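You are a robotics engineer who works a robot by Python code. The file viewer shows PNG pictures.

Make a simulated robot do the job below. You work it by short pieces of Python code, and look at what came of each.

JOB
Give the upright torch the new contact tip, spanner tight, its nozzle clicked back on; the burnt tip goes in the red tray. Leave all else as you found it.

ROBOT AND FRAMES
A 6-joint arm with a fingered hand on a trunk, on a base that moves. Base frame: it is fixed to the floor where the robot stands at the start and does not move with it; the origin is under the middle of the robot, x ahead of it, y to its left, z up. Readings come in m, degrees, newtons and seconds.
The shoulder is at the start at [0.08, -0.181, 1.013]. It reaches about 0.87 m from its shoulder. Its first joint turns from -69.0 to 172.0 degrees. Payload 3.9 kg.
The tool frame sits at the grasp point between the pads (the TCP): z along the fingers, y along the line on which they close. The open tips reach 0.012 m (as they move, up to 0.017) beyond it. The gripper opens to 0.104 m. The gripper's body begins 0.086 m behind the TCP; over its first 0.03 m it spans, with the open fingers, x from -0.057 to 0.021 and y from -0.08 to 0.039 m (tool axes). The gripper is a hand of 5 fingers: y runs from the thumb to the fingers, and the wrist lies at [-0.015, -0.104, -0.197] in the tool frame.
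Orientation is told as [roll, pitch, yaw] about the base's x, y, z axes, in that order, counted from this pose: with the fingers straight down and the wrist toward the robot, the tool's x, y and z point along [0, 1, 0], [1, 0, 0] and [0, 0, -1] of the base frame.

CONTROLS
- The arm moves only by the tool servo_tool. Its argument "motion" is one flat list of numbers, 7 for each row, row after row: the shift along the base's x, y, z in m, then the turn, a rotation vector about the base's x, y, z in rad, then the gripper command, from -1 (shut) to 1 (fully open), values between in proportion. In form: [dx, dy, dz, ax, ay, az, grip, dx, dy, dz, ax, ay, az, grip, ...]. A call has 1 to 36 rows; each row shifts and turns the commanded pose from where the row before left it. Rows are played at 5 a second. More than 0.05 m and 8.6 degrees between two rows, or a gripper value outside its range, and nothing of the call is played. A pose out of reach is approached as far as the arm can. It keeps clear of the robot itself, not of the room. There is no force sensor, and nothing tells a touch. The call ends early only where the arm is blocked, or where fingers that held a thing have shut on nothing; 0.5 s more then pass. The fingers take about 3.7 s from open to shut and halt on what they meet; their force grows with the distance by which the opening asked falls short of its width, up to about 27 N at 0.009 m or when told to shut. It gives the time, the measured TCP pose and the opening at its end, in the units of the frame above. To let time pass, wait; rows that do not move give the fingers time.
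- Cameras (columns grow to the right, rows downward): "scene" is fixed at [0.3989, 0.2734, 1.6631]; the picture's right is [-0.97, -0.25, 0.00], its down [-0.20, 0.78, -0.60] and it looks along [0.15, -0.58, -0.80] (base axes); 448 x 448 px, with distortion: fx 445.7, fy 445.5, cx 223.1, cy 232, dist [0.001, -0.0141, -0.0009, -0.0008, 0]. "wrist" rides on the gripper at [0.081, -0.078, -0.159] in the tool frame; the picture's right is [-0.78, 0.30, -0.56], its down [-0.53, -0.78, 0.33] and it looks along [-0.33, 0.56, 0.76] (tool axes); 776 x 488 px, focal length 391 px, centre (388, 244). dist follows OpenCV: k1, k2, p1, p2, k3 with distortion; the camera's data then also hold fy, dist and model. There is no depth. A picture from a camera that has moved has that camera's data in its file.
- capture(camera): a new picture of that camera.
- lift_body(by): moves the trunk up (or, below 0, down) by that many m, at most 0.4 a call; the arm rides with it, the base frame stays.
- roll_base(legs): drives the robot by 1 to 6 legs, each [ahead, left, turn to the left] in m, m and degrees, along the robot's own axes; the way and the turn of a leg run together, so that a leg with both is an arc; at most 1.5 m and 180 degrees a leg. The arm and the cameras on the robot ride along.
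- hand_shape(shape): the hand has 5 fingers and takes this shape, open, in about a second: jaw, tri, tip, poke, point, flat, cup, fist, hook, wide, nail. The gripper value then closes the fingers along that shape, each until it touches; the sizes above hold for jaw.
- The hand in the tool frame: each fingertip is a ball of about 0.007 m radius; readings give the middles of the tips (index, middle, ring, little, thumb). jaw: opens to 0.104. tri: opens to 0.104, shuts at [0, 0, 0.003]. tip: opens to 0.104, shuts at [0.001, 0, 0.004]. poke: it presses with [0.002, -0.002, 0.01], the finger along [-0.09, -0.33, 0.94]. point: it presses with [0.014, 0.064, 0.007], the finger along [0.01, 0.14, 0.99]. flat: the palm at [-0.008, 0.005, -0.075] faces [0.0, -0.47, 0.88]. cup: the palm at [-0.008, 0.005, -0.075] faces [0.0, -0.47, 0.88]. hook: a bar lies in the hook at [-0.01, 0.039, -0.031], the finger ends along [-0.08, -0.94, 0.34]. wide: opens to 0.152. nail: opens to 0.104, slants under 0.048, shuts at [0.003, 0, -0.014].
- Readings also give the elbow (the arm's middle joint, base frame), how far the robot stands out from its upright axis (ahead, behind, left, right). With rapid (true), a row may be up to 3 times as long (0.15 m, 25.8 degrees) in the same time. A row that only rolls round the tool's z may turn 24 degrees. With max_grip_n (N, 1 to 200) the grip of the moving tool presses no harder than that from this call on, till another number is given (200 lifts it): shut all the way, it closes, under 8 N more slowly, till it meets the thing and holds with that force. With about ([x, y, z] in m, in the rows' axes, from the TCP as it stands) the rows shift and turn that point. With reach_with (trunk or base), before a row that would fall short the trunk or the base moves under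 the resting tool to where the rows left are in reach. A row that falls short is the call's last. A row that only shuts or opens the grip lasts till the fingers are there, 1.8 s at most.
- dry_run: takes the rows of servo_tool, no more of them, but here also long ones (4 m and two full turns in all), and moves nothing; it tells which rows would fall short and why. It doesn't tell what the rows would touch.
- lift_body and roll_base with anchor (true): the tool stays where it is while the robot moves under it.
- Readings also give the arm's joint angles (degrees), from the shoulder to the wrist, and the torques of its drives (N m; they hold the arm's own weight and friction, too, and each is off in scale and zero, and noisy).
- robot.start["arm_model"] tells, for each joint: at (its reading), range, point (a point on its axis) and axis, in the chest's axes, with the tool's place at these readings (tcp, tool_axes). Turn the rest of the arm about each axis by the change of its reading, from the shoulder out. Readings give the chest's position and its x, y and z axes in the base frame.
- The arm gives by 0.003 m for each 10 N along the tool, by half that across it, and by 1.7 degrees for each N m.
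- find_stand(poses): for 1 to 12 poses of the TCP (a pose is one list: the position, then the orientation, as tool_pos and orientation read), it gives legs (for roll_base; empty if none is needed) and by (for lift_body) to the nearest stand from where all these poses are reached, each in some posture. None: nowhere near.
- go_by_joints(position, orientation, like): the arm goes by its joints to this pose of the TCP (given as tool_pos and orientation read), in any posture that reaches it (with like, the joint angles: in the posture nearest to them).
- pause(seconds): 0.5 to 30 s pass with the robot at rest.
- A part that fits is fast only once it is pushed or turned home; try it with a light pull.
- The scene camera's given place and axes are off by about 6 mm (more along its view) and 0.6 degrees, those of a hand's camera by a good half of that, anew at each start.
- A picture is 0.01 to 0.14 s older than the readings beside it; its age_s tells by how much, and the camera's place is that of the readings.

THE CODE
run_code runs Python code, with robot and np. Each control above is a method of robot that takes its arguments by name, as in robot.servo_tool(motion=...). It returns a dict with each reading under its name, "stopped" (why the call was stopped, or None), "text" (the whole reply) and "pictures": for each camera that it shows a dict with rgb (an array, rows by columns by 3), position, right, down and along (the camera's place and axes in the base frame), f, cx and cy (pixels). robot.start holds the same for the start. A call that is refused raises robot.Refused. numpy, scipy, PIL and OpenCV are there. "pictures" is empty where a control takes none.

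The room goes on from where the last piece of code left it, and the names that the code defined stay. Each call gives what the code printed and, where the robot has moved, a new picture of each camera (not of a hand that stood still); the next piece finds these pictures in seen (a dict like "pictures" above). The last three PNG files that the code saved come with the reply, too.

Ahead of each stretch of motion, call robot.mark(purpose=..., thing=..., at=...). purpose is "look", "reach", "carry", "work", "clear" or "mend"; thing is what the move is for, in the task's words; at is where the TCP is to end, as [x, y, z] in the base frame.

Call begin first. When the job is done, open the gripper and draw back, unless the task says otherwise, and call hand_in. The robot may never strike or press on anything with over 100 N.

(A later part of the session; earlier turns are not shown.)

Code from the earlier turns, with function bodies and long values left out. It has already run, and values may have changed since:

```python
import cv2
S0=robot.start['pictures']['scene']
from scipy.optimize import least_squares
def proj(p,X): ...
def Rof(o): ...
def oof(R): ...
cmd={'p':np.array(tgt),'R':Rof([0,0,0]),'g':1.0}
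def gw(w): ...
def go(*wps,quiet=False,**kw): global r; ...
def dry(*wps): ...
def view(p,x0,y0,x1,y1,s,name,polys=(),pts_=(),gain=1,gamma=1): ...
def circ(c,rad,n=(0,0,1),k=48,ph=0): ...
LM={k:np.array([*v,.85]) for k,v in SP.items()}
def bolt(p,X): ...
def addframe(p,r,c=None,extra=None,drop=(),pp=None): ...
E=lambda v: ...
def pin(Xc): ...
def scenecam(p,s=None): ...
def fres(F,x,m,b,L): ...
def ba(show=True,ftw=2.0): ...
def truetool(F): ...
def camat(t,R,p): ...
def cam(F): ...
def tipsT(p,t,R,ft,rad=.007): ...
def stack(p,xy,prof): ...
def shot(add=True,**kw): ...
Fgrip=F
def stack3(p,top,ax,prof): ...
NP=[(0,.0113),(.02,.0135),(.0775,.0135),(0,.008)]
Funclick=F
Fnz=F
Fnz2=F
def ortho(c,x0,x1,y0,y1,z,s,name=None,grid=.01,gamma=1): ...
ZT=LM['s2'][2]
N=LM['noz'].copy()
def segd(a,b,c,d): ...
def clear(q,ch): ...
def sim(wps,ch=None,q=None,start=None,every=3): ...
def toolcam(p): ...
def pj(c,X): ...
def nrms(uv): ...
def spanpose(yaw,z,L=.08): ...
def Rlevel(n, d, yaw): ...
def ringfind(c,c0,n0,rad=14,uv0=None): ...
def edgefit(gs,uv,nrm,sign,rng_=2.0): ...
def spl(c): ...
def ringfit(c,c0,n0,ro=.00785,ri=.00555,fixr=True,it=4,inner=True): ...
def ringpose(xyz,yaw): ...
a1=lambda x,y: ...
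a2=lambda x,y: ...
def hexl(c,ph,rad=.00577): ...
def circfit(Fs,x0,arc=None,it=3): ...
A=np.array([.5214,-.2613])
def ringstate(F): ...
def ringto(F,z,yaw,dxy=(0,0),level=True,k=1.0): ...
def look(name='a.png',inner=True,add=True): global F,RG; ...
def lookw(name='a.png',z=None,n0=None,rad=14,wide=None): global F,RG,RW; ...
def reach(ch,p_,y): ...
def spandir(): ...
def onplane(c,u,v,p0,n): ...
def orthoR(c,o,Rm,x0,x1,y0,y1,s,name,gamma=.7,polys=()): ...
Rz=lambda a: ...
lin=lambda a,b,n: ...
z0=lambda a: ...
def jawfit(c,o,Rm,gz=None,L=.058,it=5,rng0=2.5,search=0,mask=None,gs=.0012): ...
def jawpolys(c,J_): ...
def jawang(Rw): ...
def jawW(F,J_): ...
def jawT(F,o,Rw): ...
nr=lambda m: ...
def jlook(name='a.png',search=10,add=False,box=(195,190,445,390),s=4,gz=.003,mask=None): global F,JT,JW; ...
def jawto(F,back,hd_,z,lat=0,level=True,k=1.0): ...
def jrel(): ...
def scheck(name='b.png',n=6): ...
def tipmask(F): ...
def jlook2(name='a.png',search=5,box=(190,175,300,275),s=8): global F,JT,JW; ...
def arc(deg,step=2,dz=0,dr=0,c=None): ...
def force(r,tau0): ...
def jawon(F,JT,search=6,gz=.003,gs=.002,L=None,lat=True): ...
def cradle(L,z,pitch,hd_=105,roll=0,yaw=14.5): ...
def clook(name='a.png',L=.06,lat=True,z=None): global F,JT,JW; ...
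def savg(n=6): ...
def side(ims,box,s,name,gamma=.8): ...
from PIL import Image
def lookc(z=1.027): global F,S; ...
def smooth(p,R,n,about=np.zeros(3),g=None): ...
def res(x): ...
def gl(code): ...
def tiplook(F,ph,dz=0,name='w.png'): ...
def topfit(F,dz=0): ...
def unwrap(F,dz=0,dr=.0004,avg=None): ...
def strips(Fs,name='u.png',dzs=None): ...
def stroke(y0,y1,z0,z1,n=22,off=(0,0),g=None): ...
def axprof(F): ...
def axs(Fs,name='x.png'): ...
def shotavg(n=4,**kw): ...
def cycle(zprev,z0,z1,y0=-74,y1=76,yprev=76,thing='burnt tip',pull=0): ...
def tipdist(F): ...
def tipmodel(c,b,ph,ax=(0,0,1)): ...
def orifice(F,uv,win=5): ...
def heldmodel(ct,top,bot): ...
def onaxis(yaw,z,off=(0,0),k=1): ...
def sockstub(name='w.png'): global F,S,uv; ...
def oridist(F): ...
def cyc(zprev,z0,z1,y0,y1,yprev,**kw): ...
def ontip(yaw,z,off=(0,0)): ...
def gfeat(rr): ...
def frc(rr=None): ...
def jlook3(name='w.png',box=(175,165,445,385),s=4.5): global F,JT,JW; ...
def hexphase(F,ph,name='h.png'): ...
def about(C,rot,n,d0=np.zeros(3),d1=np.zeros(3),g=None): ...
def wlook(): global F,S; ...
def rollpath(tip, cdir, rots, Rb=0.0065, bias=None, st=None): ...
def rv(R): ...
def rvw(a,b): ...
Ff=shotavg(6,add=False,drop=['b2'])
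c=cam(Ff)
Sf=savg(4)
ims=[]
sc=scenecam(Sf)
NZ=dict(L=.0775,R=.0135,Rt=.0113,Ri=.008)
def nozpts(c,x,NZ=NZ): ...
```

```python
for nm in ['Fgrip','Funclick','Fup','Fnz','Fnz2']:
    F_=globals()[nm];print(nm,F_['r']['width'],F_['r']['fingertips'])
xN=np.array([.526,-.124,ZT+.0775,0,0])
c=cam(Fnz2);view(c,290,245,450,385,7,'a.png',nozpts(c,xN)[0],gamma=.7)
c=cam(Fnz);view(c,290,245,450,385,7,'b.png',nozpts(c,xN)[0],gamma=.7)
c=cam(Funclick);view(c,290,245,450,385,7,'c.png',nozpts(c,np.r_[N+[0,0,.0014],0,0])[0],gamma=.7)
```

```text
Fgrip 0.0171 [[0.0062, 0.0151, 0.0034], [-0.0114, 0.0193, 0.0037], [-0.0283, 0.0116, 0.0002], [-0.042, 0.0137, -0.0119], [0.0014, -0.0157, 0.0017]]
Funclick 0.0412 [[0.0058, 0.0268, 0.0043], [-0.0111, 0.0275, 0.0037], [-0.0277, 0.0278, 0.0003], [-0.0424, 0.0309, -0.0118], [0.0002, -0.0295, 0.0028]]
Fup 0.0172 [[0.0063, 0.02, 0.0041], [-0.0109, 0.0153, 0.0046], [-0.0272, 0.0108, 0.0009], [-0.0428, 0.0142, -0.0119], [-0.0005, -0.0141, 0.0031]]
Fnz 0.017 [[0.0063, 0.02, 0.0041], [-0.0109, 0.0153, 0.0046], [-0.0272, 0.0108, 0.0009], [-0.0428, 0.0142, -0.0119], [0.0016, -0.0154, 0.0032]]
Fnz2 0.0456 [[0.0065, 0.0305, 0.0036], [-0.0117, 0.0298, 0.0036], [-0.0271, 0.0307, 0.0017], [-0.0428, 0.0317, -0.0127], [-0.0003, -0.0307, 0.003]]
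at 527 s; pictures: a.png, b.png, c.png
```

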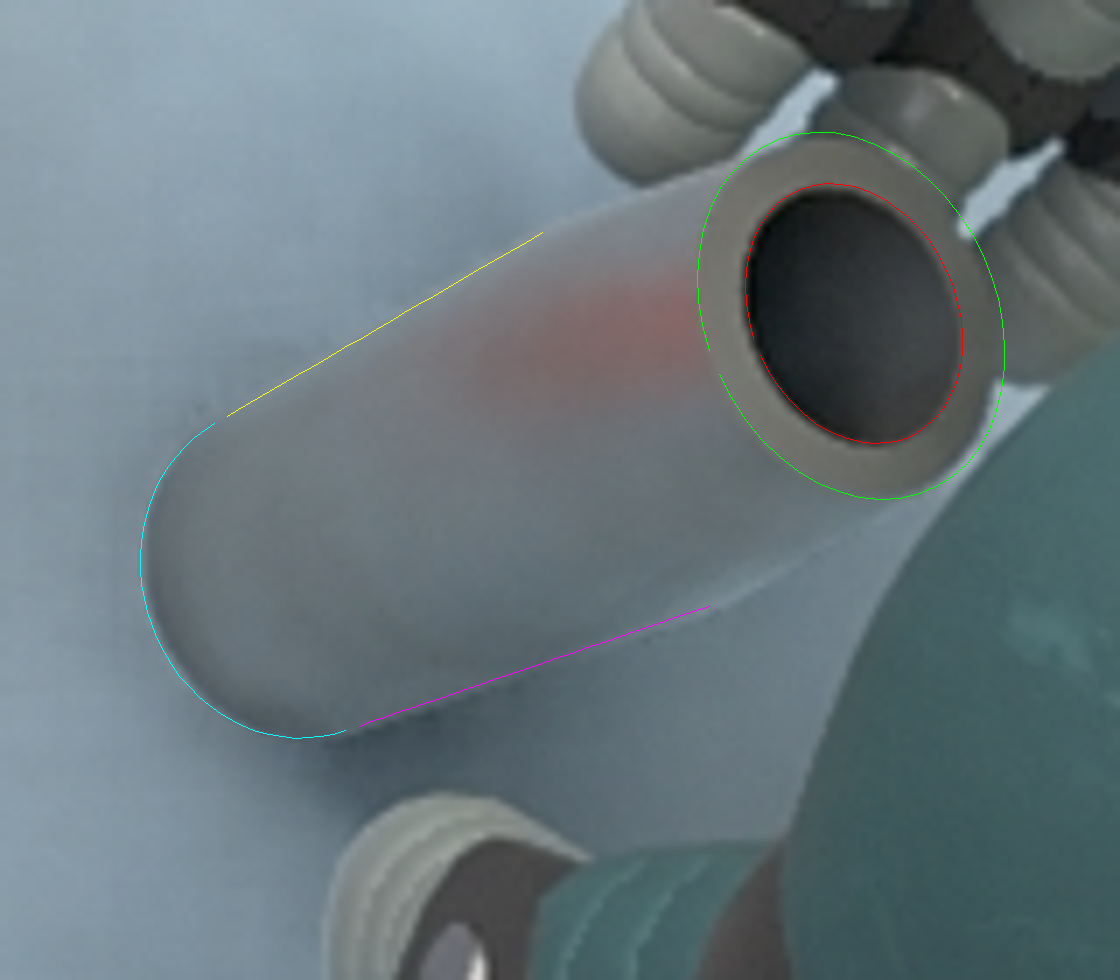

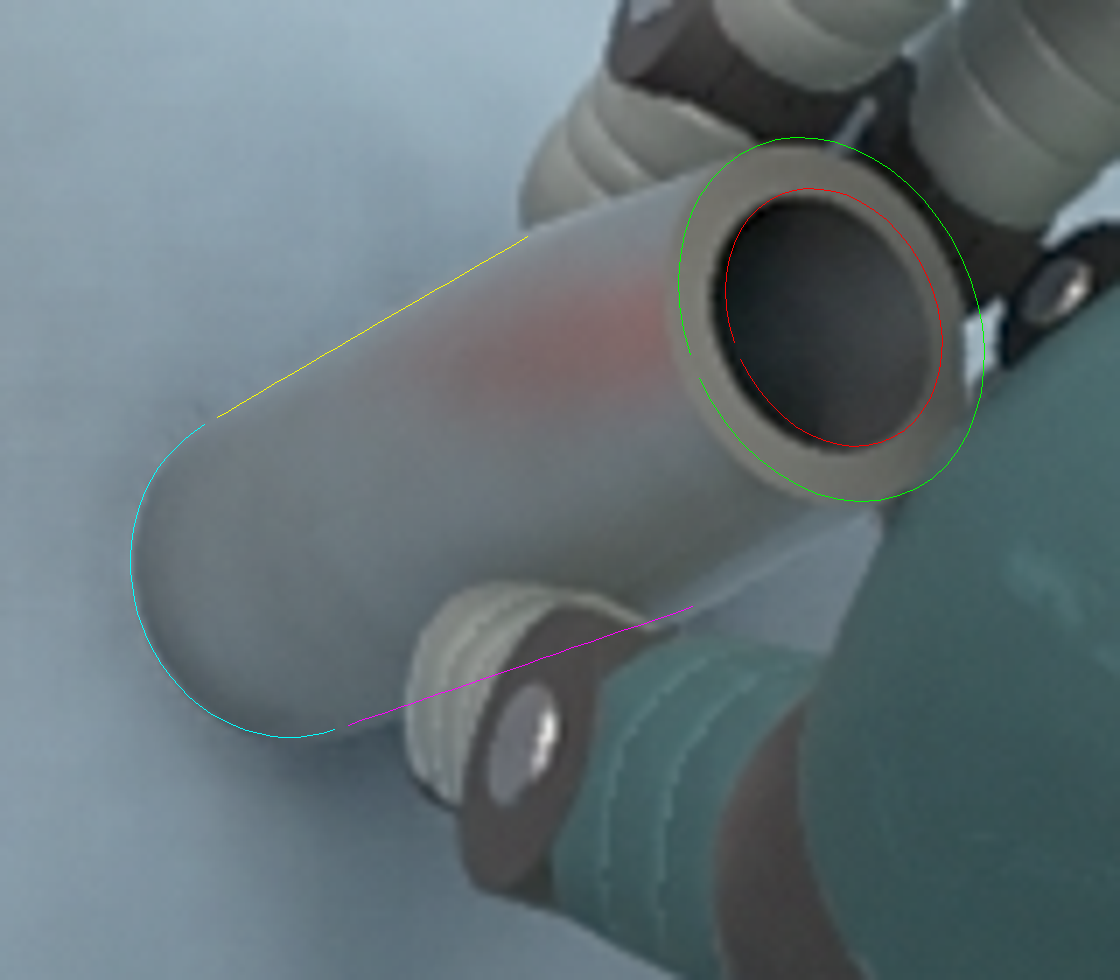

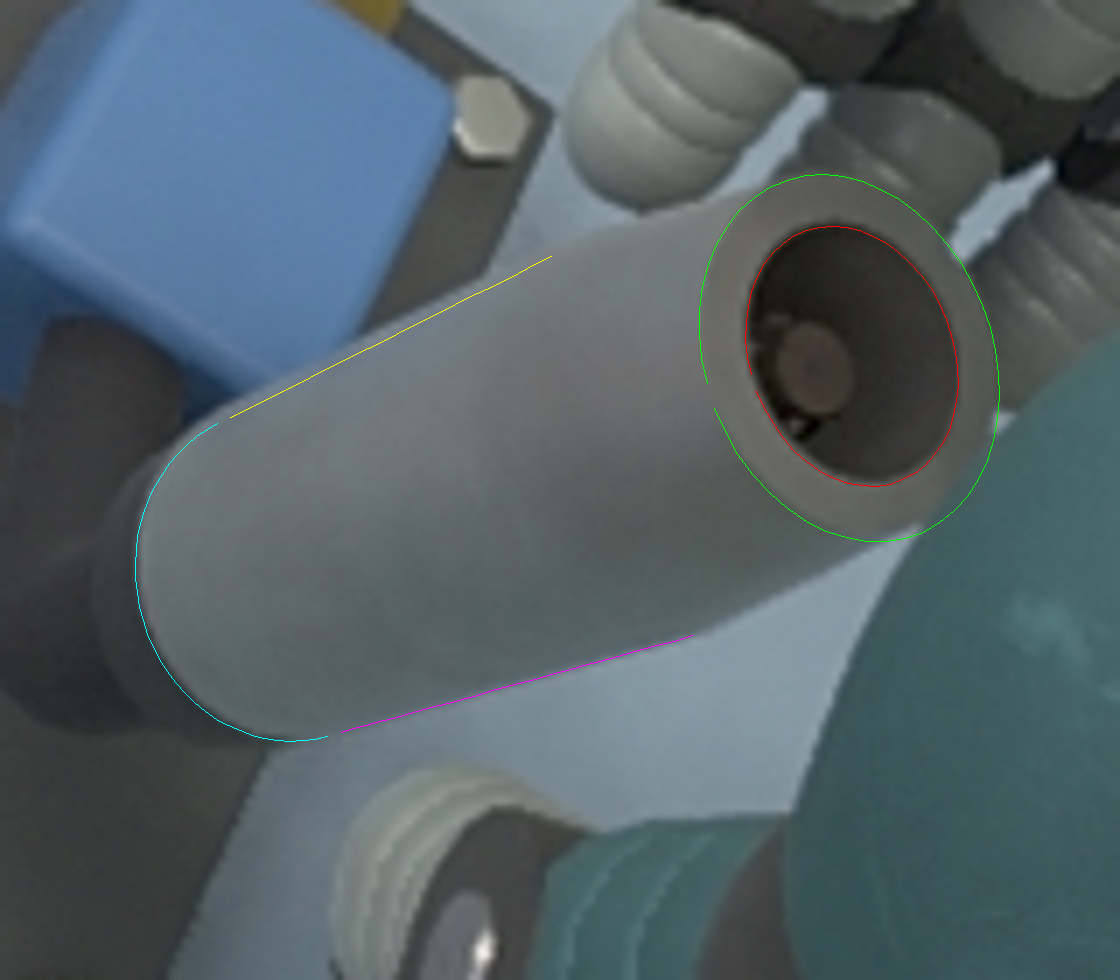

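```python
from scipy.interpolate import CubicSpline
def path(pts,R1,n,g=None,rs=(0,1),gs=(0,1),st=None):
    st=st or cmd;Q=np.array([st['p'],*pts],float);s_=np.r_[0,np.cumsum(np.linalg.norm(np.diff(Q,axis=0),axis=1))];cs=CubicSpline(s_/s_[-1],Q,bc_type='natural')
    a=rv(R1@st['R'].T);out=[];sm=lambda s:s*s*(3-2*s)
    for i in range(1,n+1):
        s=i/n;k=sm(np.clip((s-rs[0])/(rs[1]-rs[0]),0,1));w=dict(p=cs(.75*sm(s)+.25*s),R=E(a*k)@st['R'],n=1)
        if g is not None:w['g']=st['g']+(g-st['g'])*np.clip((s-gs[0])/(gs[1]-gs[0]),0,1)
        out.append(w)
    return out
cmd['p'],cmd['R']=truetool(Ff)
Rn=Rof([0,0,12]);pN=np.array([.526,-.124,ZT+.0775-.0275])-Rn@np.array([.0028,0.0005,0]);print(pN)
W=path([(.514,-.328,1.075),(.522,-.275,1.098),(.526,-.19,1.09),(pN[0],-.137,1.04),pN+[0,0,.07],pN+[0,0,.035],pN+[0,0,.012]],Rn,24,g=gw(.046),rs=(0,.55),gs=(0,.6),st={**cmd,'g':1})
sim(W,every=2);dry(*W)
```

```text
[ 0.5261 -0.1268  0.9006]
[ 0.5097 -0.3374  1.0441] [ -8.  21. -22.] [  32.   28.    0.   93.   14. -112.   16.] e 0.0 m 2 sv 0.095 [152, 132, 154, 72, 124]
[ 0.5121 -0.3336  1.0631] [ -7.  19. -17.] [  32.   29.    0.   97.   18. -113.   15.] e 0.0 m 2 sv 0.09 [160, 149, 174, 84, 145]
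[ 0.516  -0.3189  1.0839] [ -4.  15. -11.] [  32.   31.    0.  102.   24. -112.   14.] e 0.0 m 3 sv 0.084 [171, 168, 198, 94, 170]
[ 0.5209 -0.2853  1.0963] [-2. 10. -3.] [  30.   30.    0.  108.   27. -110.   12.] e 0.0 m 4 sv 0.08 [177, 179, 213, 93, 191]
[ 0.5244 -0.2434  1.1005] [-1.  5.  4.] [  29.   26.    0.  113.   27. -108.    9.] e 0.0 m 6 sv 0.079 [179, 185, 218, 91, 209]
[ 0.5259 -0.2015  1.0944] [-0.  2. 10.] [  27.   20.    0.  117.   24. -107.    5.] e 0.0 m 8 sv 0.081 [183, 189, 211, 90, 220]
[ 0.5261 -0.1629  1.0729] [-0.  0. 12.] [  25.   11.    0.  117.   16. -105.   -0.] e 0.0 m 10 sv 0.088 [197, 196, 196, 86, 224]
[ 0.5261 -0.1364  1.0388] [ 0.  0. 12.] [  22.    4.    0.  115.    9. -100.   -4.] e 0.0 m 14 sv 0.098 [220, 201, 176, 81, 221]
[ 0.5261 -0.1277  1.0001] [ 0.  0. 12.] [ 18.   1.   0. 112.   6. -94.  -6.] e 0.0 m 21 sv 0.108 [237, 191, 150, 72, 208]
[ 0.5261 -0.1268  0.9647] [ 0.  0. 12.] [ 15.   1.   0. 109.   6. -87.  -7.] e 0.0 m 23 sv 0.116 [249, 173, 126, 67, 196]
[ 0.5261 -0.1268  0.9369] [ 0.  0. 12.] [ 13.   1.   0. 106.   6. -82.  -7.] e 0.0 m 23 sv 0.123 [256, 160, 111, 67, 189]
[ 0.5261 -0.1268  0.918 ] [ 0.  0. 12.] [ 12.   1.   0. 104.   6. -79.  -8.] e 0.0 m 23 sv 0.127 [261, 153, 102, 67, 187]
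[ 0.5261 -0.1268  0.9126] [ 0.  0. 12.] [ 12.   1.   0. 103.   6. -78.  -8.] e 0.0 m 23 sv 0.128 [262, 152, 100, 67, 186]
24 every row is in reach
fingertips at the last pose, as now bent (base frame): [[0.541, -0.114, 0.909], [0.545, -0.132, 0.909], [0.524, -0.153, 0.969], [0.525, -0.165, 0.975], [0.507, -0.131, 0.91]]
at 527 s; pictures: scene, wrist
```

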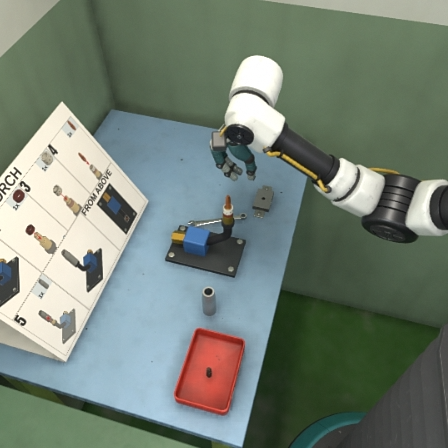

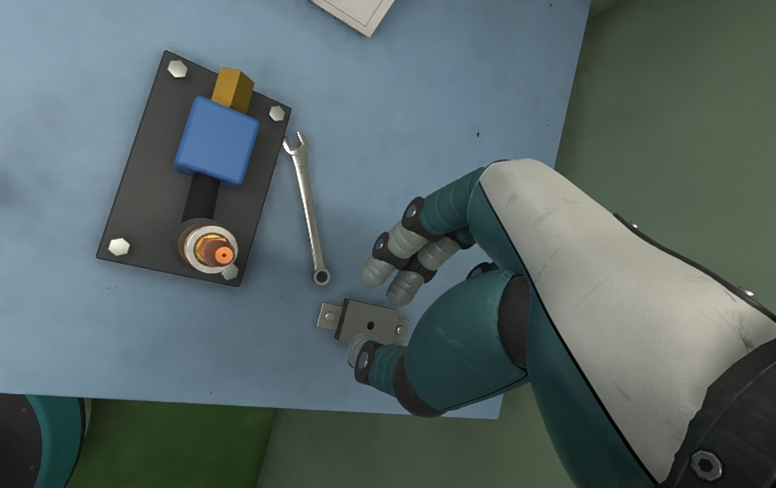

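```python
robot.mark(purpose="reach",thing="nozzle",at=[float(x) for x in pN])
r=robot.hand_shape(shape='jaw');cmd['g']=1
go(*W)
F=shotavg(4,add=False,drop=['noz']);c=cam(F)
view(c,270,245,430,385,7,'a.png',nozpts(c,xN)[0],gamma=.7);print(r['fingertips'])
```

```text
t 533.7 stopped None pos [0.5249, -0.1267, 0.9135] ori [-0.2, -0.2, 11.9] w 0.0459 
 q [11.1, 0.6, 0.0, 104.2, 5.6, -78.3, -7.9] tau [11.86, 1.21, -0.27, 5.32, -0.69, 0.49, 0.15]
seen tool [ 0.5255 -0.1273  0.913 ] [-0.2  -0.22 11.99] err mm [-0.59 -0.42  0.45] n 7 bad [] max 1.5
[[0.0059, 0.0307, 0.004], [-0.0119, 0.0298, 0.0042], [-0.0269, 0.0305, -0.0007], [-0.0426, 0.033, -0.0133], [-0.0003, -0.0304, 0.0037]]
at 534 s; pictures: scene, wrist, a.png
```

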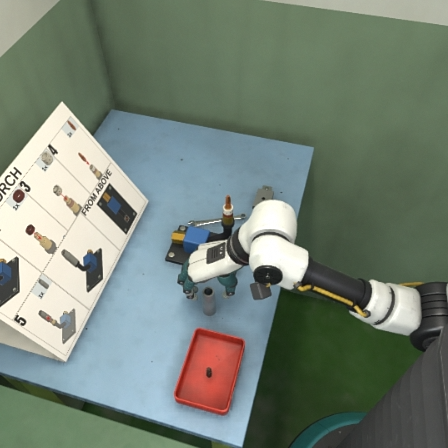

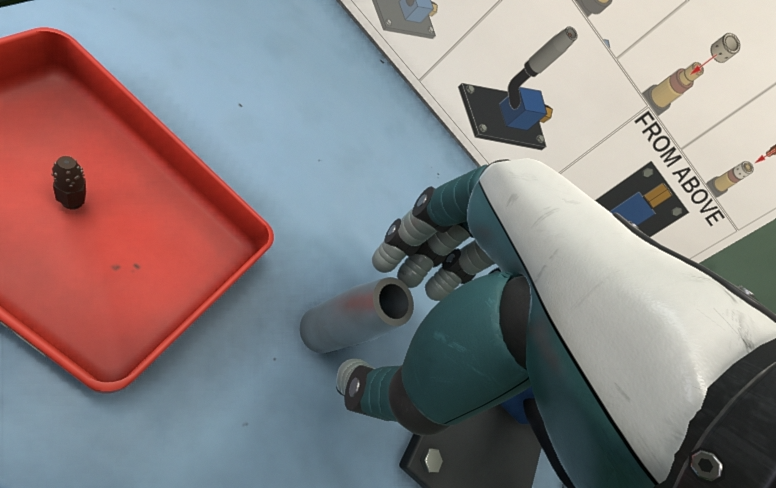

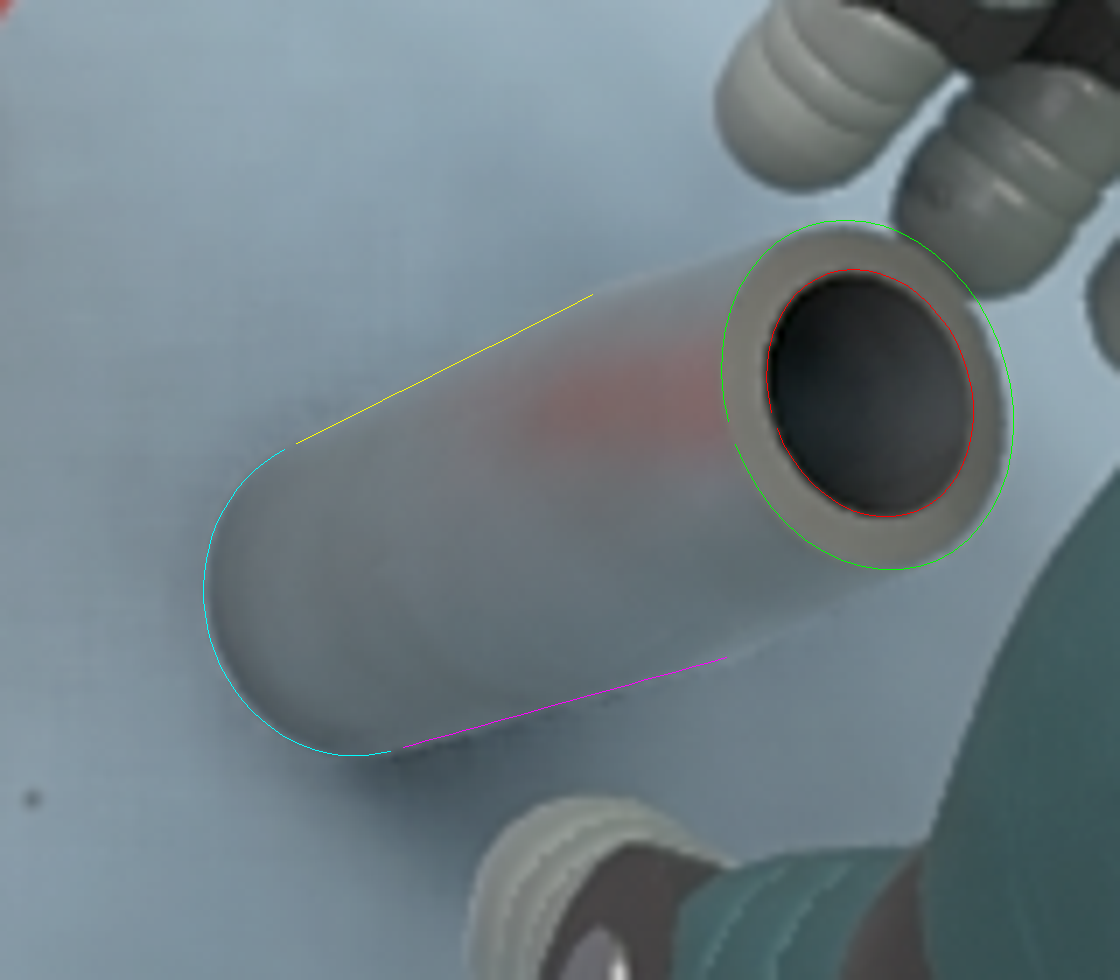

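```python
go(dict(p=pN+[.0003,.0002,-.0003],g=gw(.034),n=3),dict(g=gw(.02),n=4),dict(g=-1,gnow=True,n=1),max_grip_n=16)
F=shotavg(4,add=False,drop=['noz']);c=cam(F)
view(c,290,245,450,385,7,'a.png',nozpts(c,xN)[0],gamma=.7);print(r['fingertips'],frc())
```

```text
t 536.5 stopped None pos [0.5257, -0.1278, 0.9018] ori [-0.2, -0.2, 11.8] w 0.0243 
 q [10.5, 0.6, 0.0, 102.7, 5.6, -76.2, -8.1] tau [11.41, 0.9, -0.33, 5.61, -0.79, 0.39, 0.05]
seen tool [ 0.5256 -0.1273  0.9013] [-0.2  -0.25 11.97] err mm [-0.81 -0.65  1.07] n 7 bad [] max 1.1
[[0.0062, 0.0201, 0.0043], [-0.0113, 0.0178, 0.0036], [-0.0276, 0.0159, -0.0001], [-0.0432, 0.0169, -0.0125], [-0.0005, -0.0149, 0.0024]] [-0.2 -0.4 -0. ]
at 537 s; pictures: scene, wrist, a.png
```

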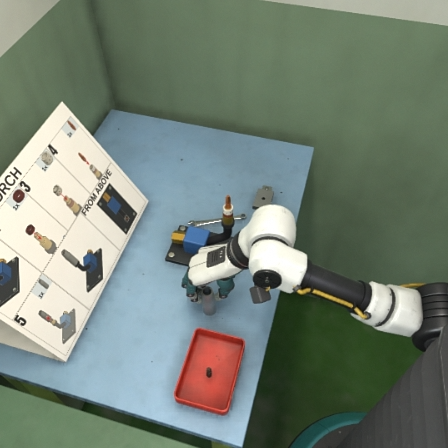

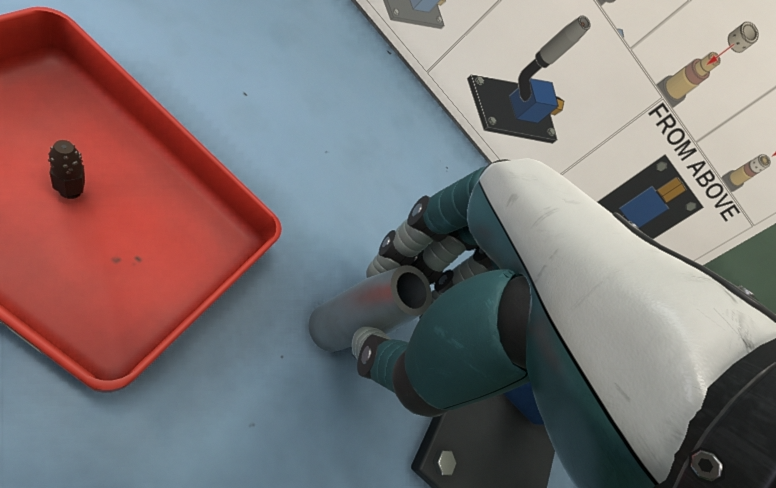

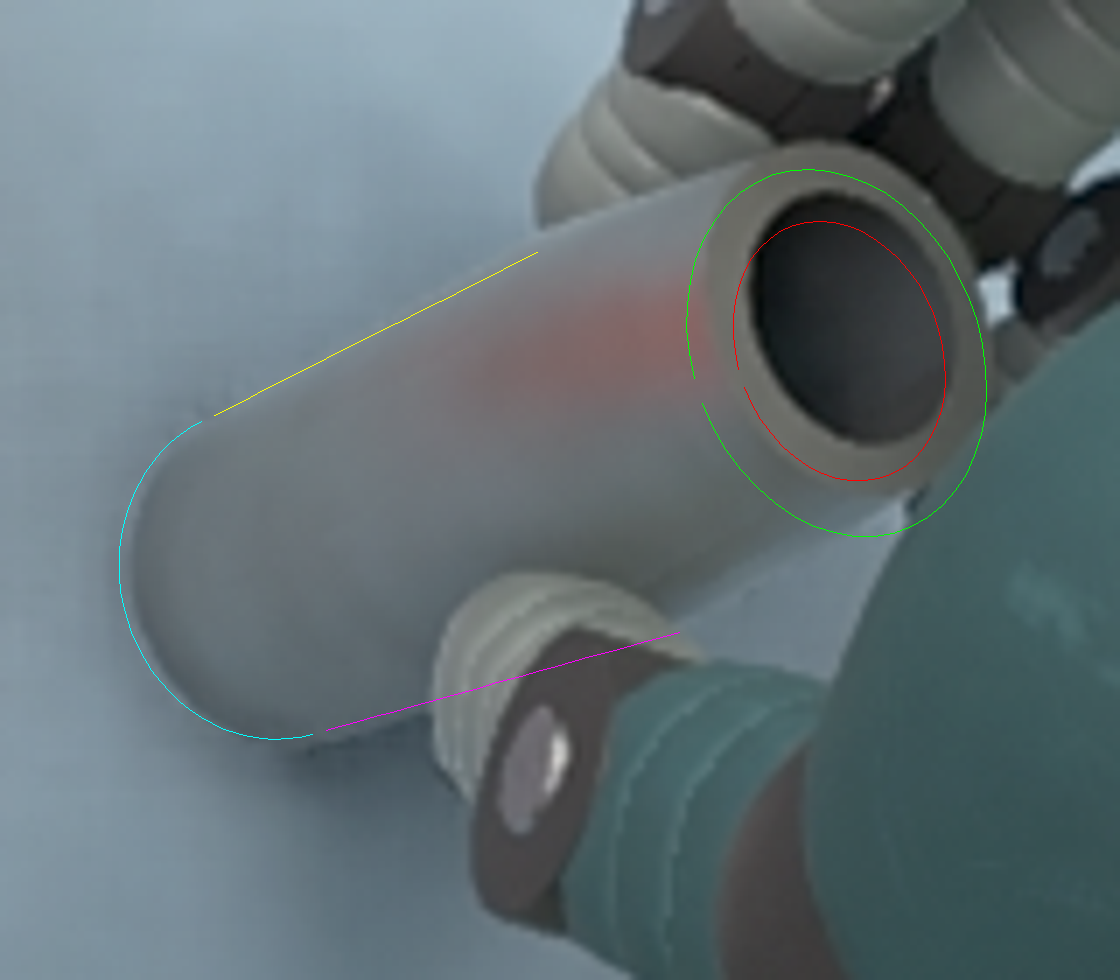

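```python
def nozfit(cs,x0,masks,ws=None,it=4,fixax=False,NZ=NZ):
    x=np.array(x0,float);gs=[spl(c) for c in cs];ws=ws or [1]*len(cs)
    cat=lambda c,x:[np.vstack(k) for k in nozpts(c,x,NZ)]
    for k in range(it):
        D=[]
        for c,g,mk in zip(cs,gs,masks):
            m,n=cat(c,x);e,st=edgefit(g,m,n,0,[3.5,2.2,1.5,1.2,1.2][k]*(1 if c['rgb'].shape[1]>500 else .6));w=np.clip(st/12,0,1)
            for poly in mk:w=w*np.array([cv2.pointPolygonTest(np.array(poly,np.float32),(float(a),float(b)),False)<0 for a,b in m])
            D.append((e,n,w))
        f=lambda x:np.concatenate([((cat(c,x)[0]-e)*n).sum(1)*w*k_/.25 for c,(e,n,w),k_ in zip(cs,D,ws)]+[(x[3:]-np.array(x0)[3:])*(1e5 if fixax else 0)])
        so=least_squares(f,x,x_scale=[.001]*3+[.02]*2,loss='cauchy');x=so.x
    ax=np.array([x[3],x[4],1.]);ax/=np.linalg.norm(ax)
    print('top',x[:3].round(4),'bot',(x[:3]-ax*NZ['L']).round(4),'tilt',np.degrees(x[3:]).round(2),'med',np.median(np.abs(so.fun)).round(2))
    return x
MTH=[[(349,322),(372,322),(395,335),(395,370),(349,370)],[(415,318),(430,298),(445,298),(445,335),(415,335)]]
for nm,x0_,mk in [('Fnz2',xN,[]),('Fnz3',xN,[]),('Funclick',np.r_[N+[0,0,.0014],0,0],[]),('Fnz',xN,MTH)]:
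    print(nm);nozfit([cam(globals()[nm])],x0_,[mk])
F=shotavg(6,add=False,drop=['noz']);c=cam(F);rr=robot.capture(camera='wrist');print(rr.get('width'),rr.get('fingertips'))
xH=nozfit([c],xN+[.002,0,0,.03,0],[MTH])
view(c,290,245,450,385,7,'a.png',nozpts(c,xH)[0],gamma=.7)
```

```text
Fnz2
top [ 0.5267 -0.1245  0.9267] bot [ 0.5267 -0.1247  0.8492] tilt [-0.07  0.19] med 0.51
Fnz3
top [ 0.5271 -0.1247  0.9257] bot [ 0.527  -0.1246  0.8482] tilt [ 0.11 -0.07] med 0.69
Funclick
top [ 0.5215 -0.2611  1.0581] bot [ 0.5214 -0.2614  0.9806] tilt [0.08 0.25] med 0.4
Fnz
top [ 0.5259 -0.1239  0.9268] bot [ 0.5265 -0.1246  0.8493] tilt [-0.48  0.51] med 0.34
seen tool [ 0.5256 -0.1272  0.9015] [-0.24 -0.18 11.97] err mm [-0.79 -0.59  1.27] n 6 bad [] max 1.9
None None
top [ 0.5292 -0.1239  0.9273] bot [ 0.5265 -0.1252  0.8498] tilt [1.97 0.93] med 0.37
at 537 s; pictures: a.png
```

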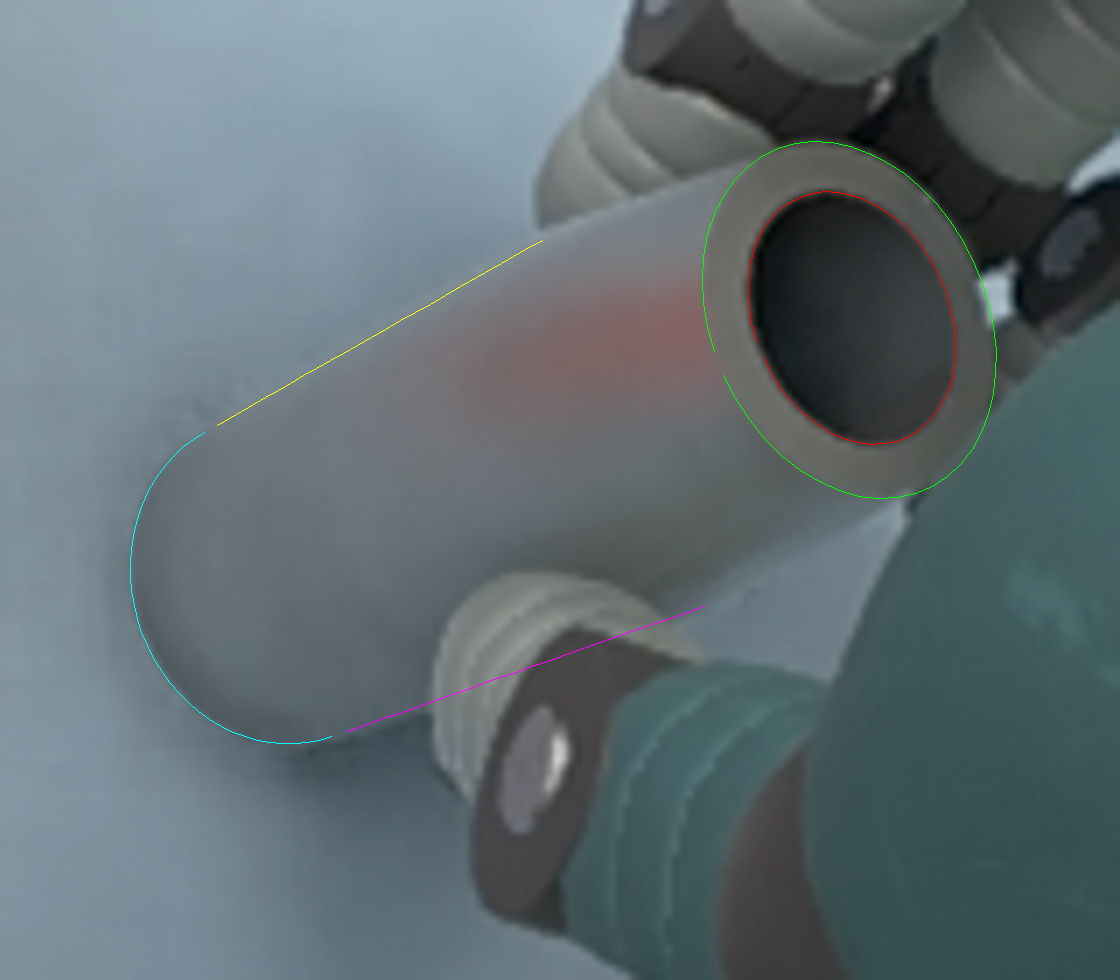

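```python
def inhand(F,x):
    t_,R_=truetool(F);ax=np.array([x[3],x[4],1.]);ax/=np.linalg.norm(ax);return R_.T@(x[:3]-ax*NZ['L']-t_),R_.T@ax
def upright(R_,aT):
    a=R_@aT;k=np.cross(a,[0,0,1.]);return E(k/np.linalg.norm(k)*np.arcsin(np.linalg.norm(k)))@R_
bT,aT=inhand(F,xH);print(bT,aT)
cmd['p']=truetool(F)[0]+[0.0003,0.0002,-.0006]
Ru=upright(Rof([0,0,0]),aT);pU=np.array([*A,1.0625])-Ru@bT;print(pU,oof(Ru))
W=path([cmd['p']+[0,0,.05],cmd['p']+[0,-.004,.12],(.524,-.158,1.09),(.522,-.21,1.119),pU],Ru,22,rs=(.1,.9))
sim(W,every=3)
robot.mark(purpose="carry",thing="nozzle",at=[float(x) for x in np.array([*A,.9792])-Ru@bT])
go(*W)
F=shotavg(6,add=False,drop=['noz']);c=cam(F);t_,R_=truetool(F)
def guess(F):
    t_,R_=truetool(F);a=R_@aT;return np.r_[t_+R_@bT+a*NZ['L'],a[:2]/a[2]]
xH=nozfit([c],guess(F),[MTH]);print(r['fingertips'],frc())
S=savg(6);sc=scenecam(S)
view(c,255,245,445,385,6,'a.png',nozpts(c,xH)[0]+[pj(c,circ([*A,1.0536],.003)),pj(c,circ([*A,1.0225],.0095))],gamma=.7)
view(S,205,150,250,230,13,'s.png',nozpts(sc,xH)[0]+[pj(sc,circ([*A,1.0536],.003)),pj(sc,circ([*A,1.0225],.0095))],gamma=.7)
```

```text
[0.002  0.0011 0.0517] [ 0.0045  0.0402 -0.9992]
[ 0.5182 -0.2635  1.1141] [ 0.2582 -2.3058 -0.0052]
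[ 0.5259 -0.127   0.9058] [ 0.  0. 12.] [ 11.   1.   0. 103.   7. -77.  -8.] e 0.0 m 24 sv 0.129 [264, 150, 98, 67, 186]
[ 0.5259 -0.127   0.9351] [ 0. -0. 12.] [ 13.   1.   0. 106.   6. -82.  -7.] e 0.0 m 24 sv 0.123 [258, 160, 111, 67, 189]
[ 0.526  -0.1276  0.9805] [ 0. -0. 10.] [ 16.   1.   0. 111.   5. -89.  -5.] e 0.0 m 23 sv 0.112 [248, 183, 139, 68, 203]
[ 0.5257 -0.1336  1.0356] [ 0. -1.  7.] [ 21.   1.   0. 115.   4. -98.  -2.] e 0.0 m 16 sv 0.1 [232, 208, 179, 83, 225]
[ 0.5241 -0.1565  1.0882] [ 0. -2.  4.] [  26.    6.    0.  119.    7. -106.    3.] e 0.0 m 8 sv 0.087 [208, 212, 217, 104, 244]
[ 0.5224 -0.201   1.1171] [ 0. -2.  1.] [  27.   18.    0.  121.   18. -108.   11.] e 0.0 m 7 sv 0.075 [190, 201, 234, 112, 241]
[ 0.5199 -0.2414  1.1183] [ 0. -2.  0.] [  24.   30.    0.  121.   28. -102.   18.] e 0.0 m 13 sv 0.067 [204, 207, 233, 108, 225]
[ 0.5182 -0.2635  1.1141] [ 0. -2. -0.] [ 21.  38.   0. 120.  34. -97.  21.] e 0.0 m 18 sv 0.063 [224, 214, 228, 105, 214]
t 541.6 stopped None pos [0.5168, -0.262, 1.1134] ori [0.3, -2.3, 0.2] w 0.0234 
 q [21.1, 36.8, 0.0, 121.6, 33.2, -98.1, 20.7] tau [12.01, 6.33, -0.84, 3.65, -0.97, 0.58, 0.13]
seen tool [ 0.5168 -0.263   1.1131] [ 0.25 -2.35  0.23] err mm [-1.36  0.53 -1.  ] n 15 bad [] max 5.3
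code184:4: RuntimeWarning: invalid value encountered in arccos
  v=c['position']-top;v=v-ax*(v@ax);D=np.linalg.norm(v);v/=D;s=np.cross(ax,v);th=np.arccos(NZ['R']/D)
top [ 0.5194 -0.2602  1.139 ] bot [ 0.5202 -0.261   1.0615] tilt [-0.58  0.58] med 0.42
[[0.0062, 0.0201, 0.0043], [-0.0116, 0.0159, 0.003], [-0.0274, 0.0149, 0.0], [-0.0429, 0.0165, -0.0116], [-0.0005, -0.0149, 0.0024]] [-0.   0.9  0.1]
at 542 s; pictures: scene, wrist, a.png, s.png
```

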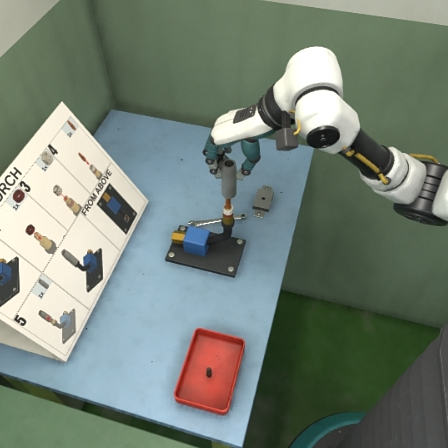

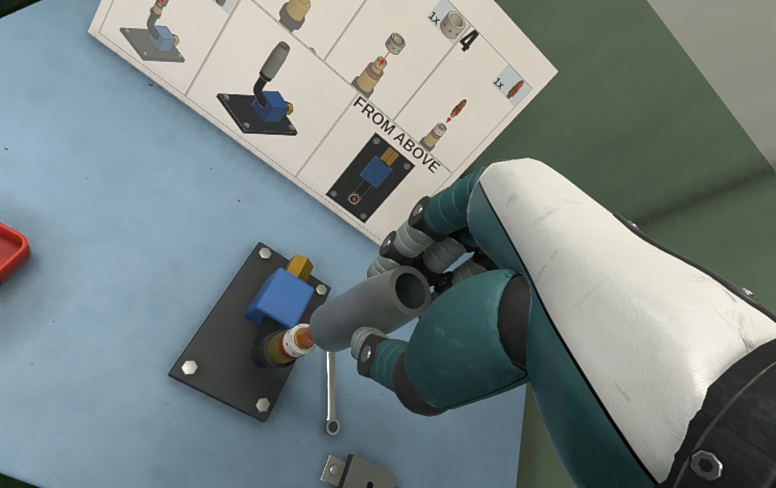

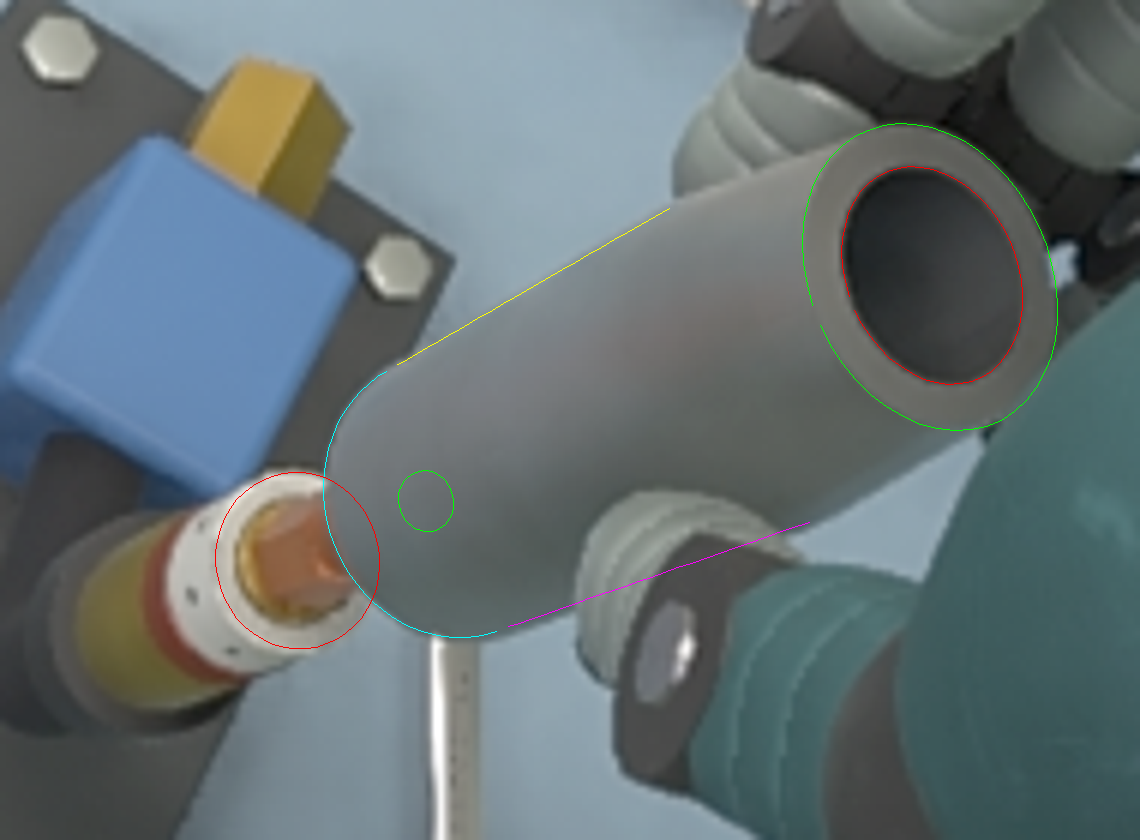

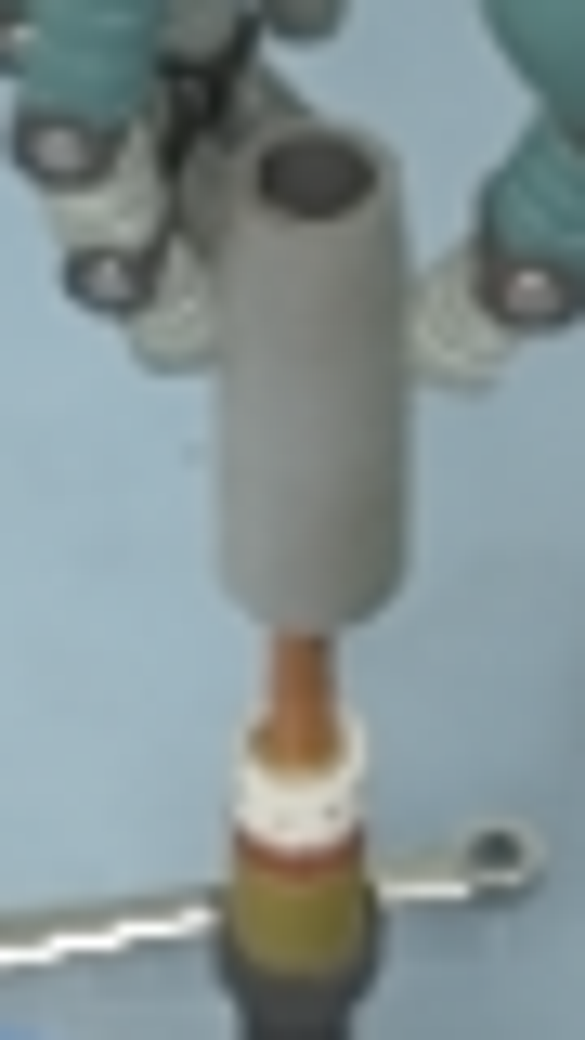

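```python
def nozlook(name='a.png'):
    global F,xH,bT,aT,S
    F=shotavg(6,add=False,drop=['noz']);c=cam(F);xH=nozfit([c],guess(F),[MTH]);bT,aT=inhand(F,xH);print('in hand',bT,aT,'tips',[r['fingertips'][i] for i in (0,1,4)],'force',frc())
    view(c,270,245,450,385,6,name,nozpts(c,xH)[0]+[pj(c,circ([*A,1.0225],.0095))],gamma=.7)
    S=savg(6);sc=scenecam(S);ax=np.r_[xH[3:],1]
    view(S,205,165,250,240,13,'s.png',stack3(sc,xH[:3],ax/np.linalg.norm(ax),NP),gamma=.7)
def nozto(z,xy=A):
    t_,R_=truetool(F);Ru=upright(R_,aT);p_=np.array([*xy,z])-Ru@bT
    return cmd['p']+(p_-t_),Ru@R_.T@cmd['R']
bT,aT=inhand(F,xH)
p_,R_=nozto(1.026);print(p_,oof(R_))
go(*smooth(p_,R_,6));nozlook()
```

```text
[ 0.5199 -0.2644  1.0786] [ 0.8421 -1.7277 -0.0257]
t 543.0 stopped None pos [0.5183, -0.2647, 1.079] ori [0.8, -2.1, 0.1] w 0.0234 
 q [16.8, 36.0, 0.0, 119.5, 31.4, -92.5, 19.6] tau [11.32, 6.55, -0.59, 4.17, -1.05, 0.63, 0.1]
seen tool [ 0.5191 -0.2649  1.0779] [ 0.76 -2.06  0.16] err mm [-0.77 -0.5  -0.7 ] n 13 bad [] max 7.3
top [ 0.5221 -0.2625  1.1035] bot [ 0.5226 -0.2625  1.026 ] tilt [-0.38  0.  ] med 0.39
in hand [0.0017 0.0016 0.052 ] [ 0.0134  0.0294 -0.9995] tips [[0.0062, 0.0201, 0.0043], [-0.0116, 0.0159, 0.003], [-0.0005, -0.0149, 0.0024]] force [-0.3  1.2  0.1]
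at 543 s; pictures: scene, wrist, a.png, s.png
```

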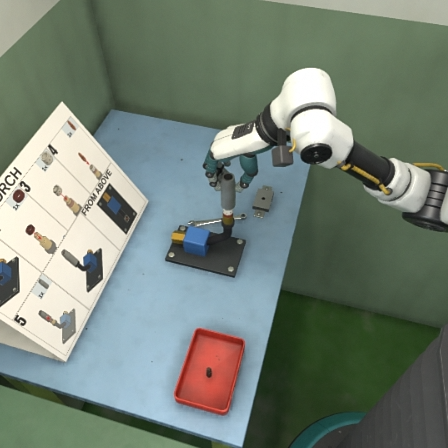

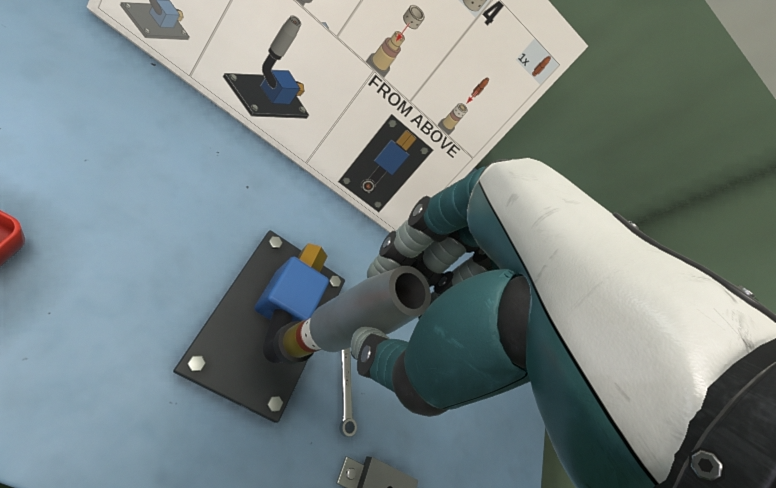

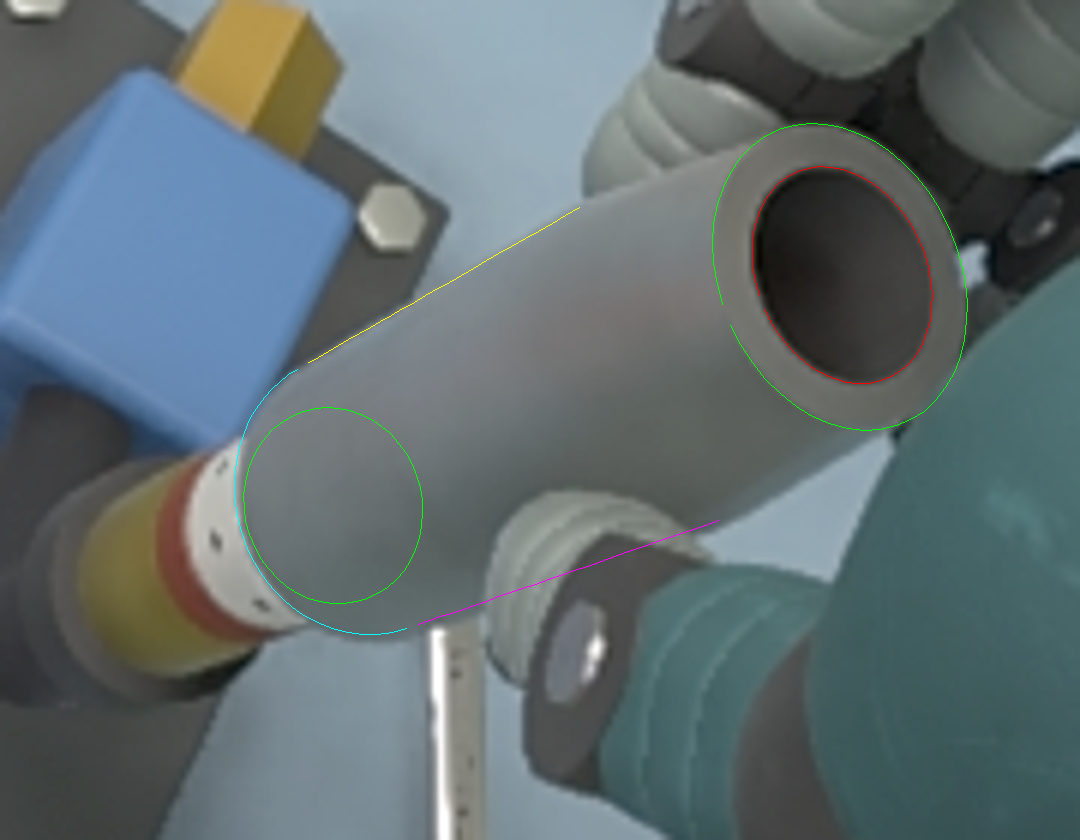

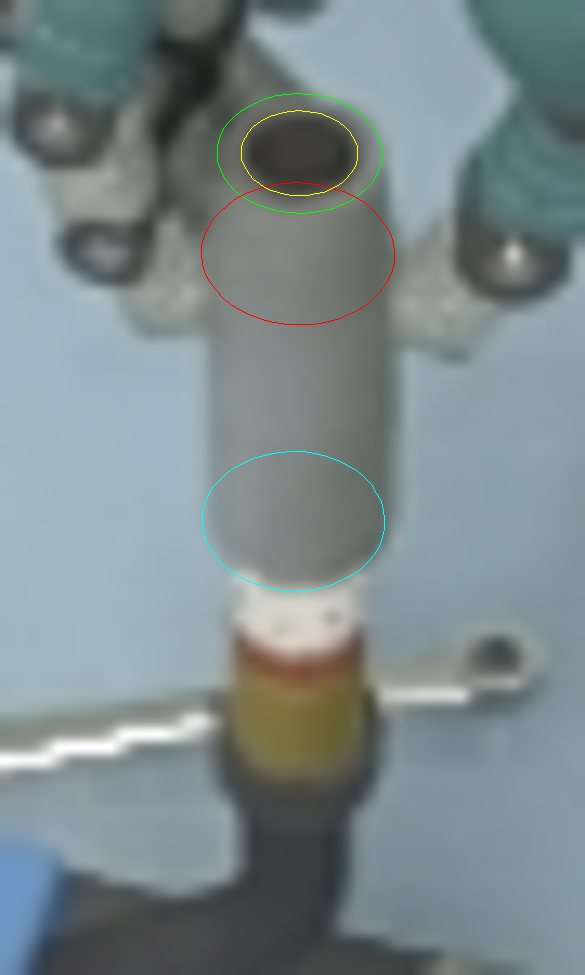

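```python
c=cam(F)
for k in F['o']:
    if k in LM:print(k,LM[k],(proj(c,LM[k])-F['o'][k]).round(2))
_pj=pj
def nozpts(c,x,NZ=NZ):
    top=x[:3];ax=np.array([x[3],x[4],1.]);ax/=np.linalg.norm(ax);bot=top-ax*NZ['L']
    v=c['position']-top;v=v-ax*(v@ax);D=np.linalg.norm(v);v/=D;s=np.cross(ax,v);th=np.arccos(min(.99,NZ['R']/D))
    arc_=lambda C,rad,a:C+rad*(np.outer(np.cos(a),v)+np.outer(np.sin(a),s))
    al=np.linspace(0,2*np.pi,48,endpoint=False)
    cur=[arc_(top,NZ['Rt'],al),arc_(top,NZ['Ri'],al),arc_(bot,NZ['R'],np.linspace(-th,th,36))]
    for sg in(-1,1):cur.append(top+NZ['R']*(np.cos(th)*v+sg*np.sin(th)*s)-np.outer(np.linspace(.024,.075,24),ax))
    out=[];ns=[]
    for k in cur:
        u_=(pj if c['rgb'].shape[1]>500 else proj)(c,k);d=np.gradient(u_,axis=0);d/=np.linalg.norm(d,axis=1)[:,None];out.append(u_);ns.append(d[:,::-1]*[1,-1])
    return out,ns
sc=scenecam(S)
xJ=nozfit([c,sc],xH,[MTH,[]],[1,2])
print('start, scene + Fgrip');nozfit([cam(Fgrip),scenecam(S0)],np.r_[N,0,0],[[[(349,322),(372,322),(395,335),(395,370),(349,370)],[(400,330),(428,293),(450,285),(450,345),(400,345)]],[]],[1,2]);
```

```text
s17 [0.8241 0.0043 0.8506] [0.88 1.61]
s11 [ 0.7545 -0.0253  0.8506] [-0.22 -0.18]
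s9 [ 0.7051 -0.1286  0.8505] [-0.01 -0.15]
s12 [ 0.619  -0.0516  0.8506] [-0.12 -0.07]
s10 [ 0.6884 -0.1732  0.8506] [-0.04 -0.03]
s15 [ 0.4961 -0.1127  0.8506] [-0.08  0.08]
s16 [ 0.4633 -0.1211  0.8506] [0.24 0.02]
s13 [ 0.4732 -0.2223  0.8506] [0.03 0.03]
s3 [ 0.4873 -0.3499  0.8506] [-0.1  -0.15]
b1 [ 0.5049 -0.2223  0.8653] [-0.06  0.18]
b2 [ 0.5021 -0.298   0.8652] [-0.16 -0.04]
b3 [ 0.6379 -0.3031  0.8652] [-0.02  0.02]
b4 [ 0.6406 -0.2271  0.8653] [-0.07 -0.02]
top [ 0.5214 -0.2619  1.1045] bot [ 0.5214 -0.2617  1.027 ] tilt [-0.01 -0.13] med 0.49
start, scene + Fgrip
top [ 0.5213 -0.2609  1.0573] bot [ 0.5216 -0.2609  0.9798] tilt [-0.24  0.04] med 0.43
at 543 s; pictures: none, as the robot has not moved
```

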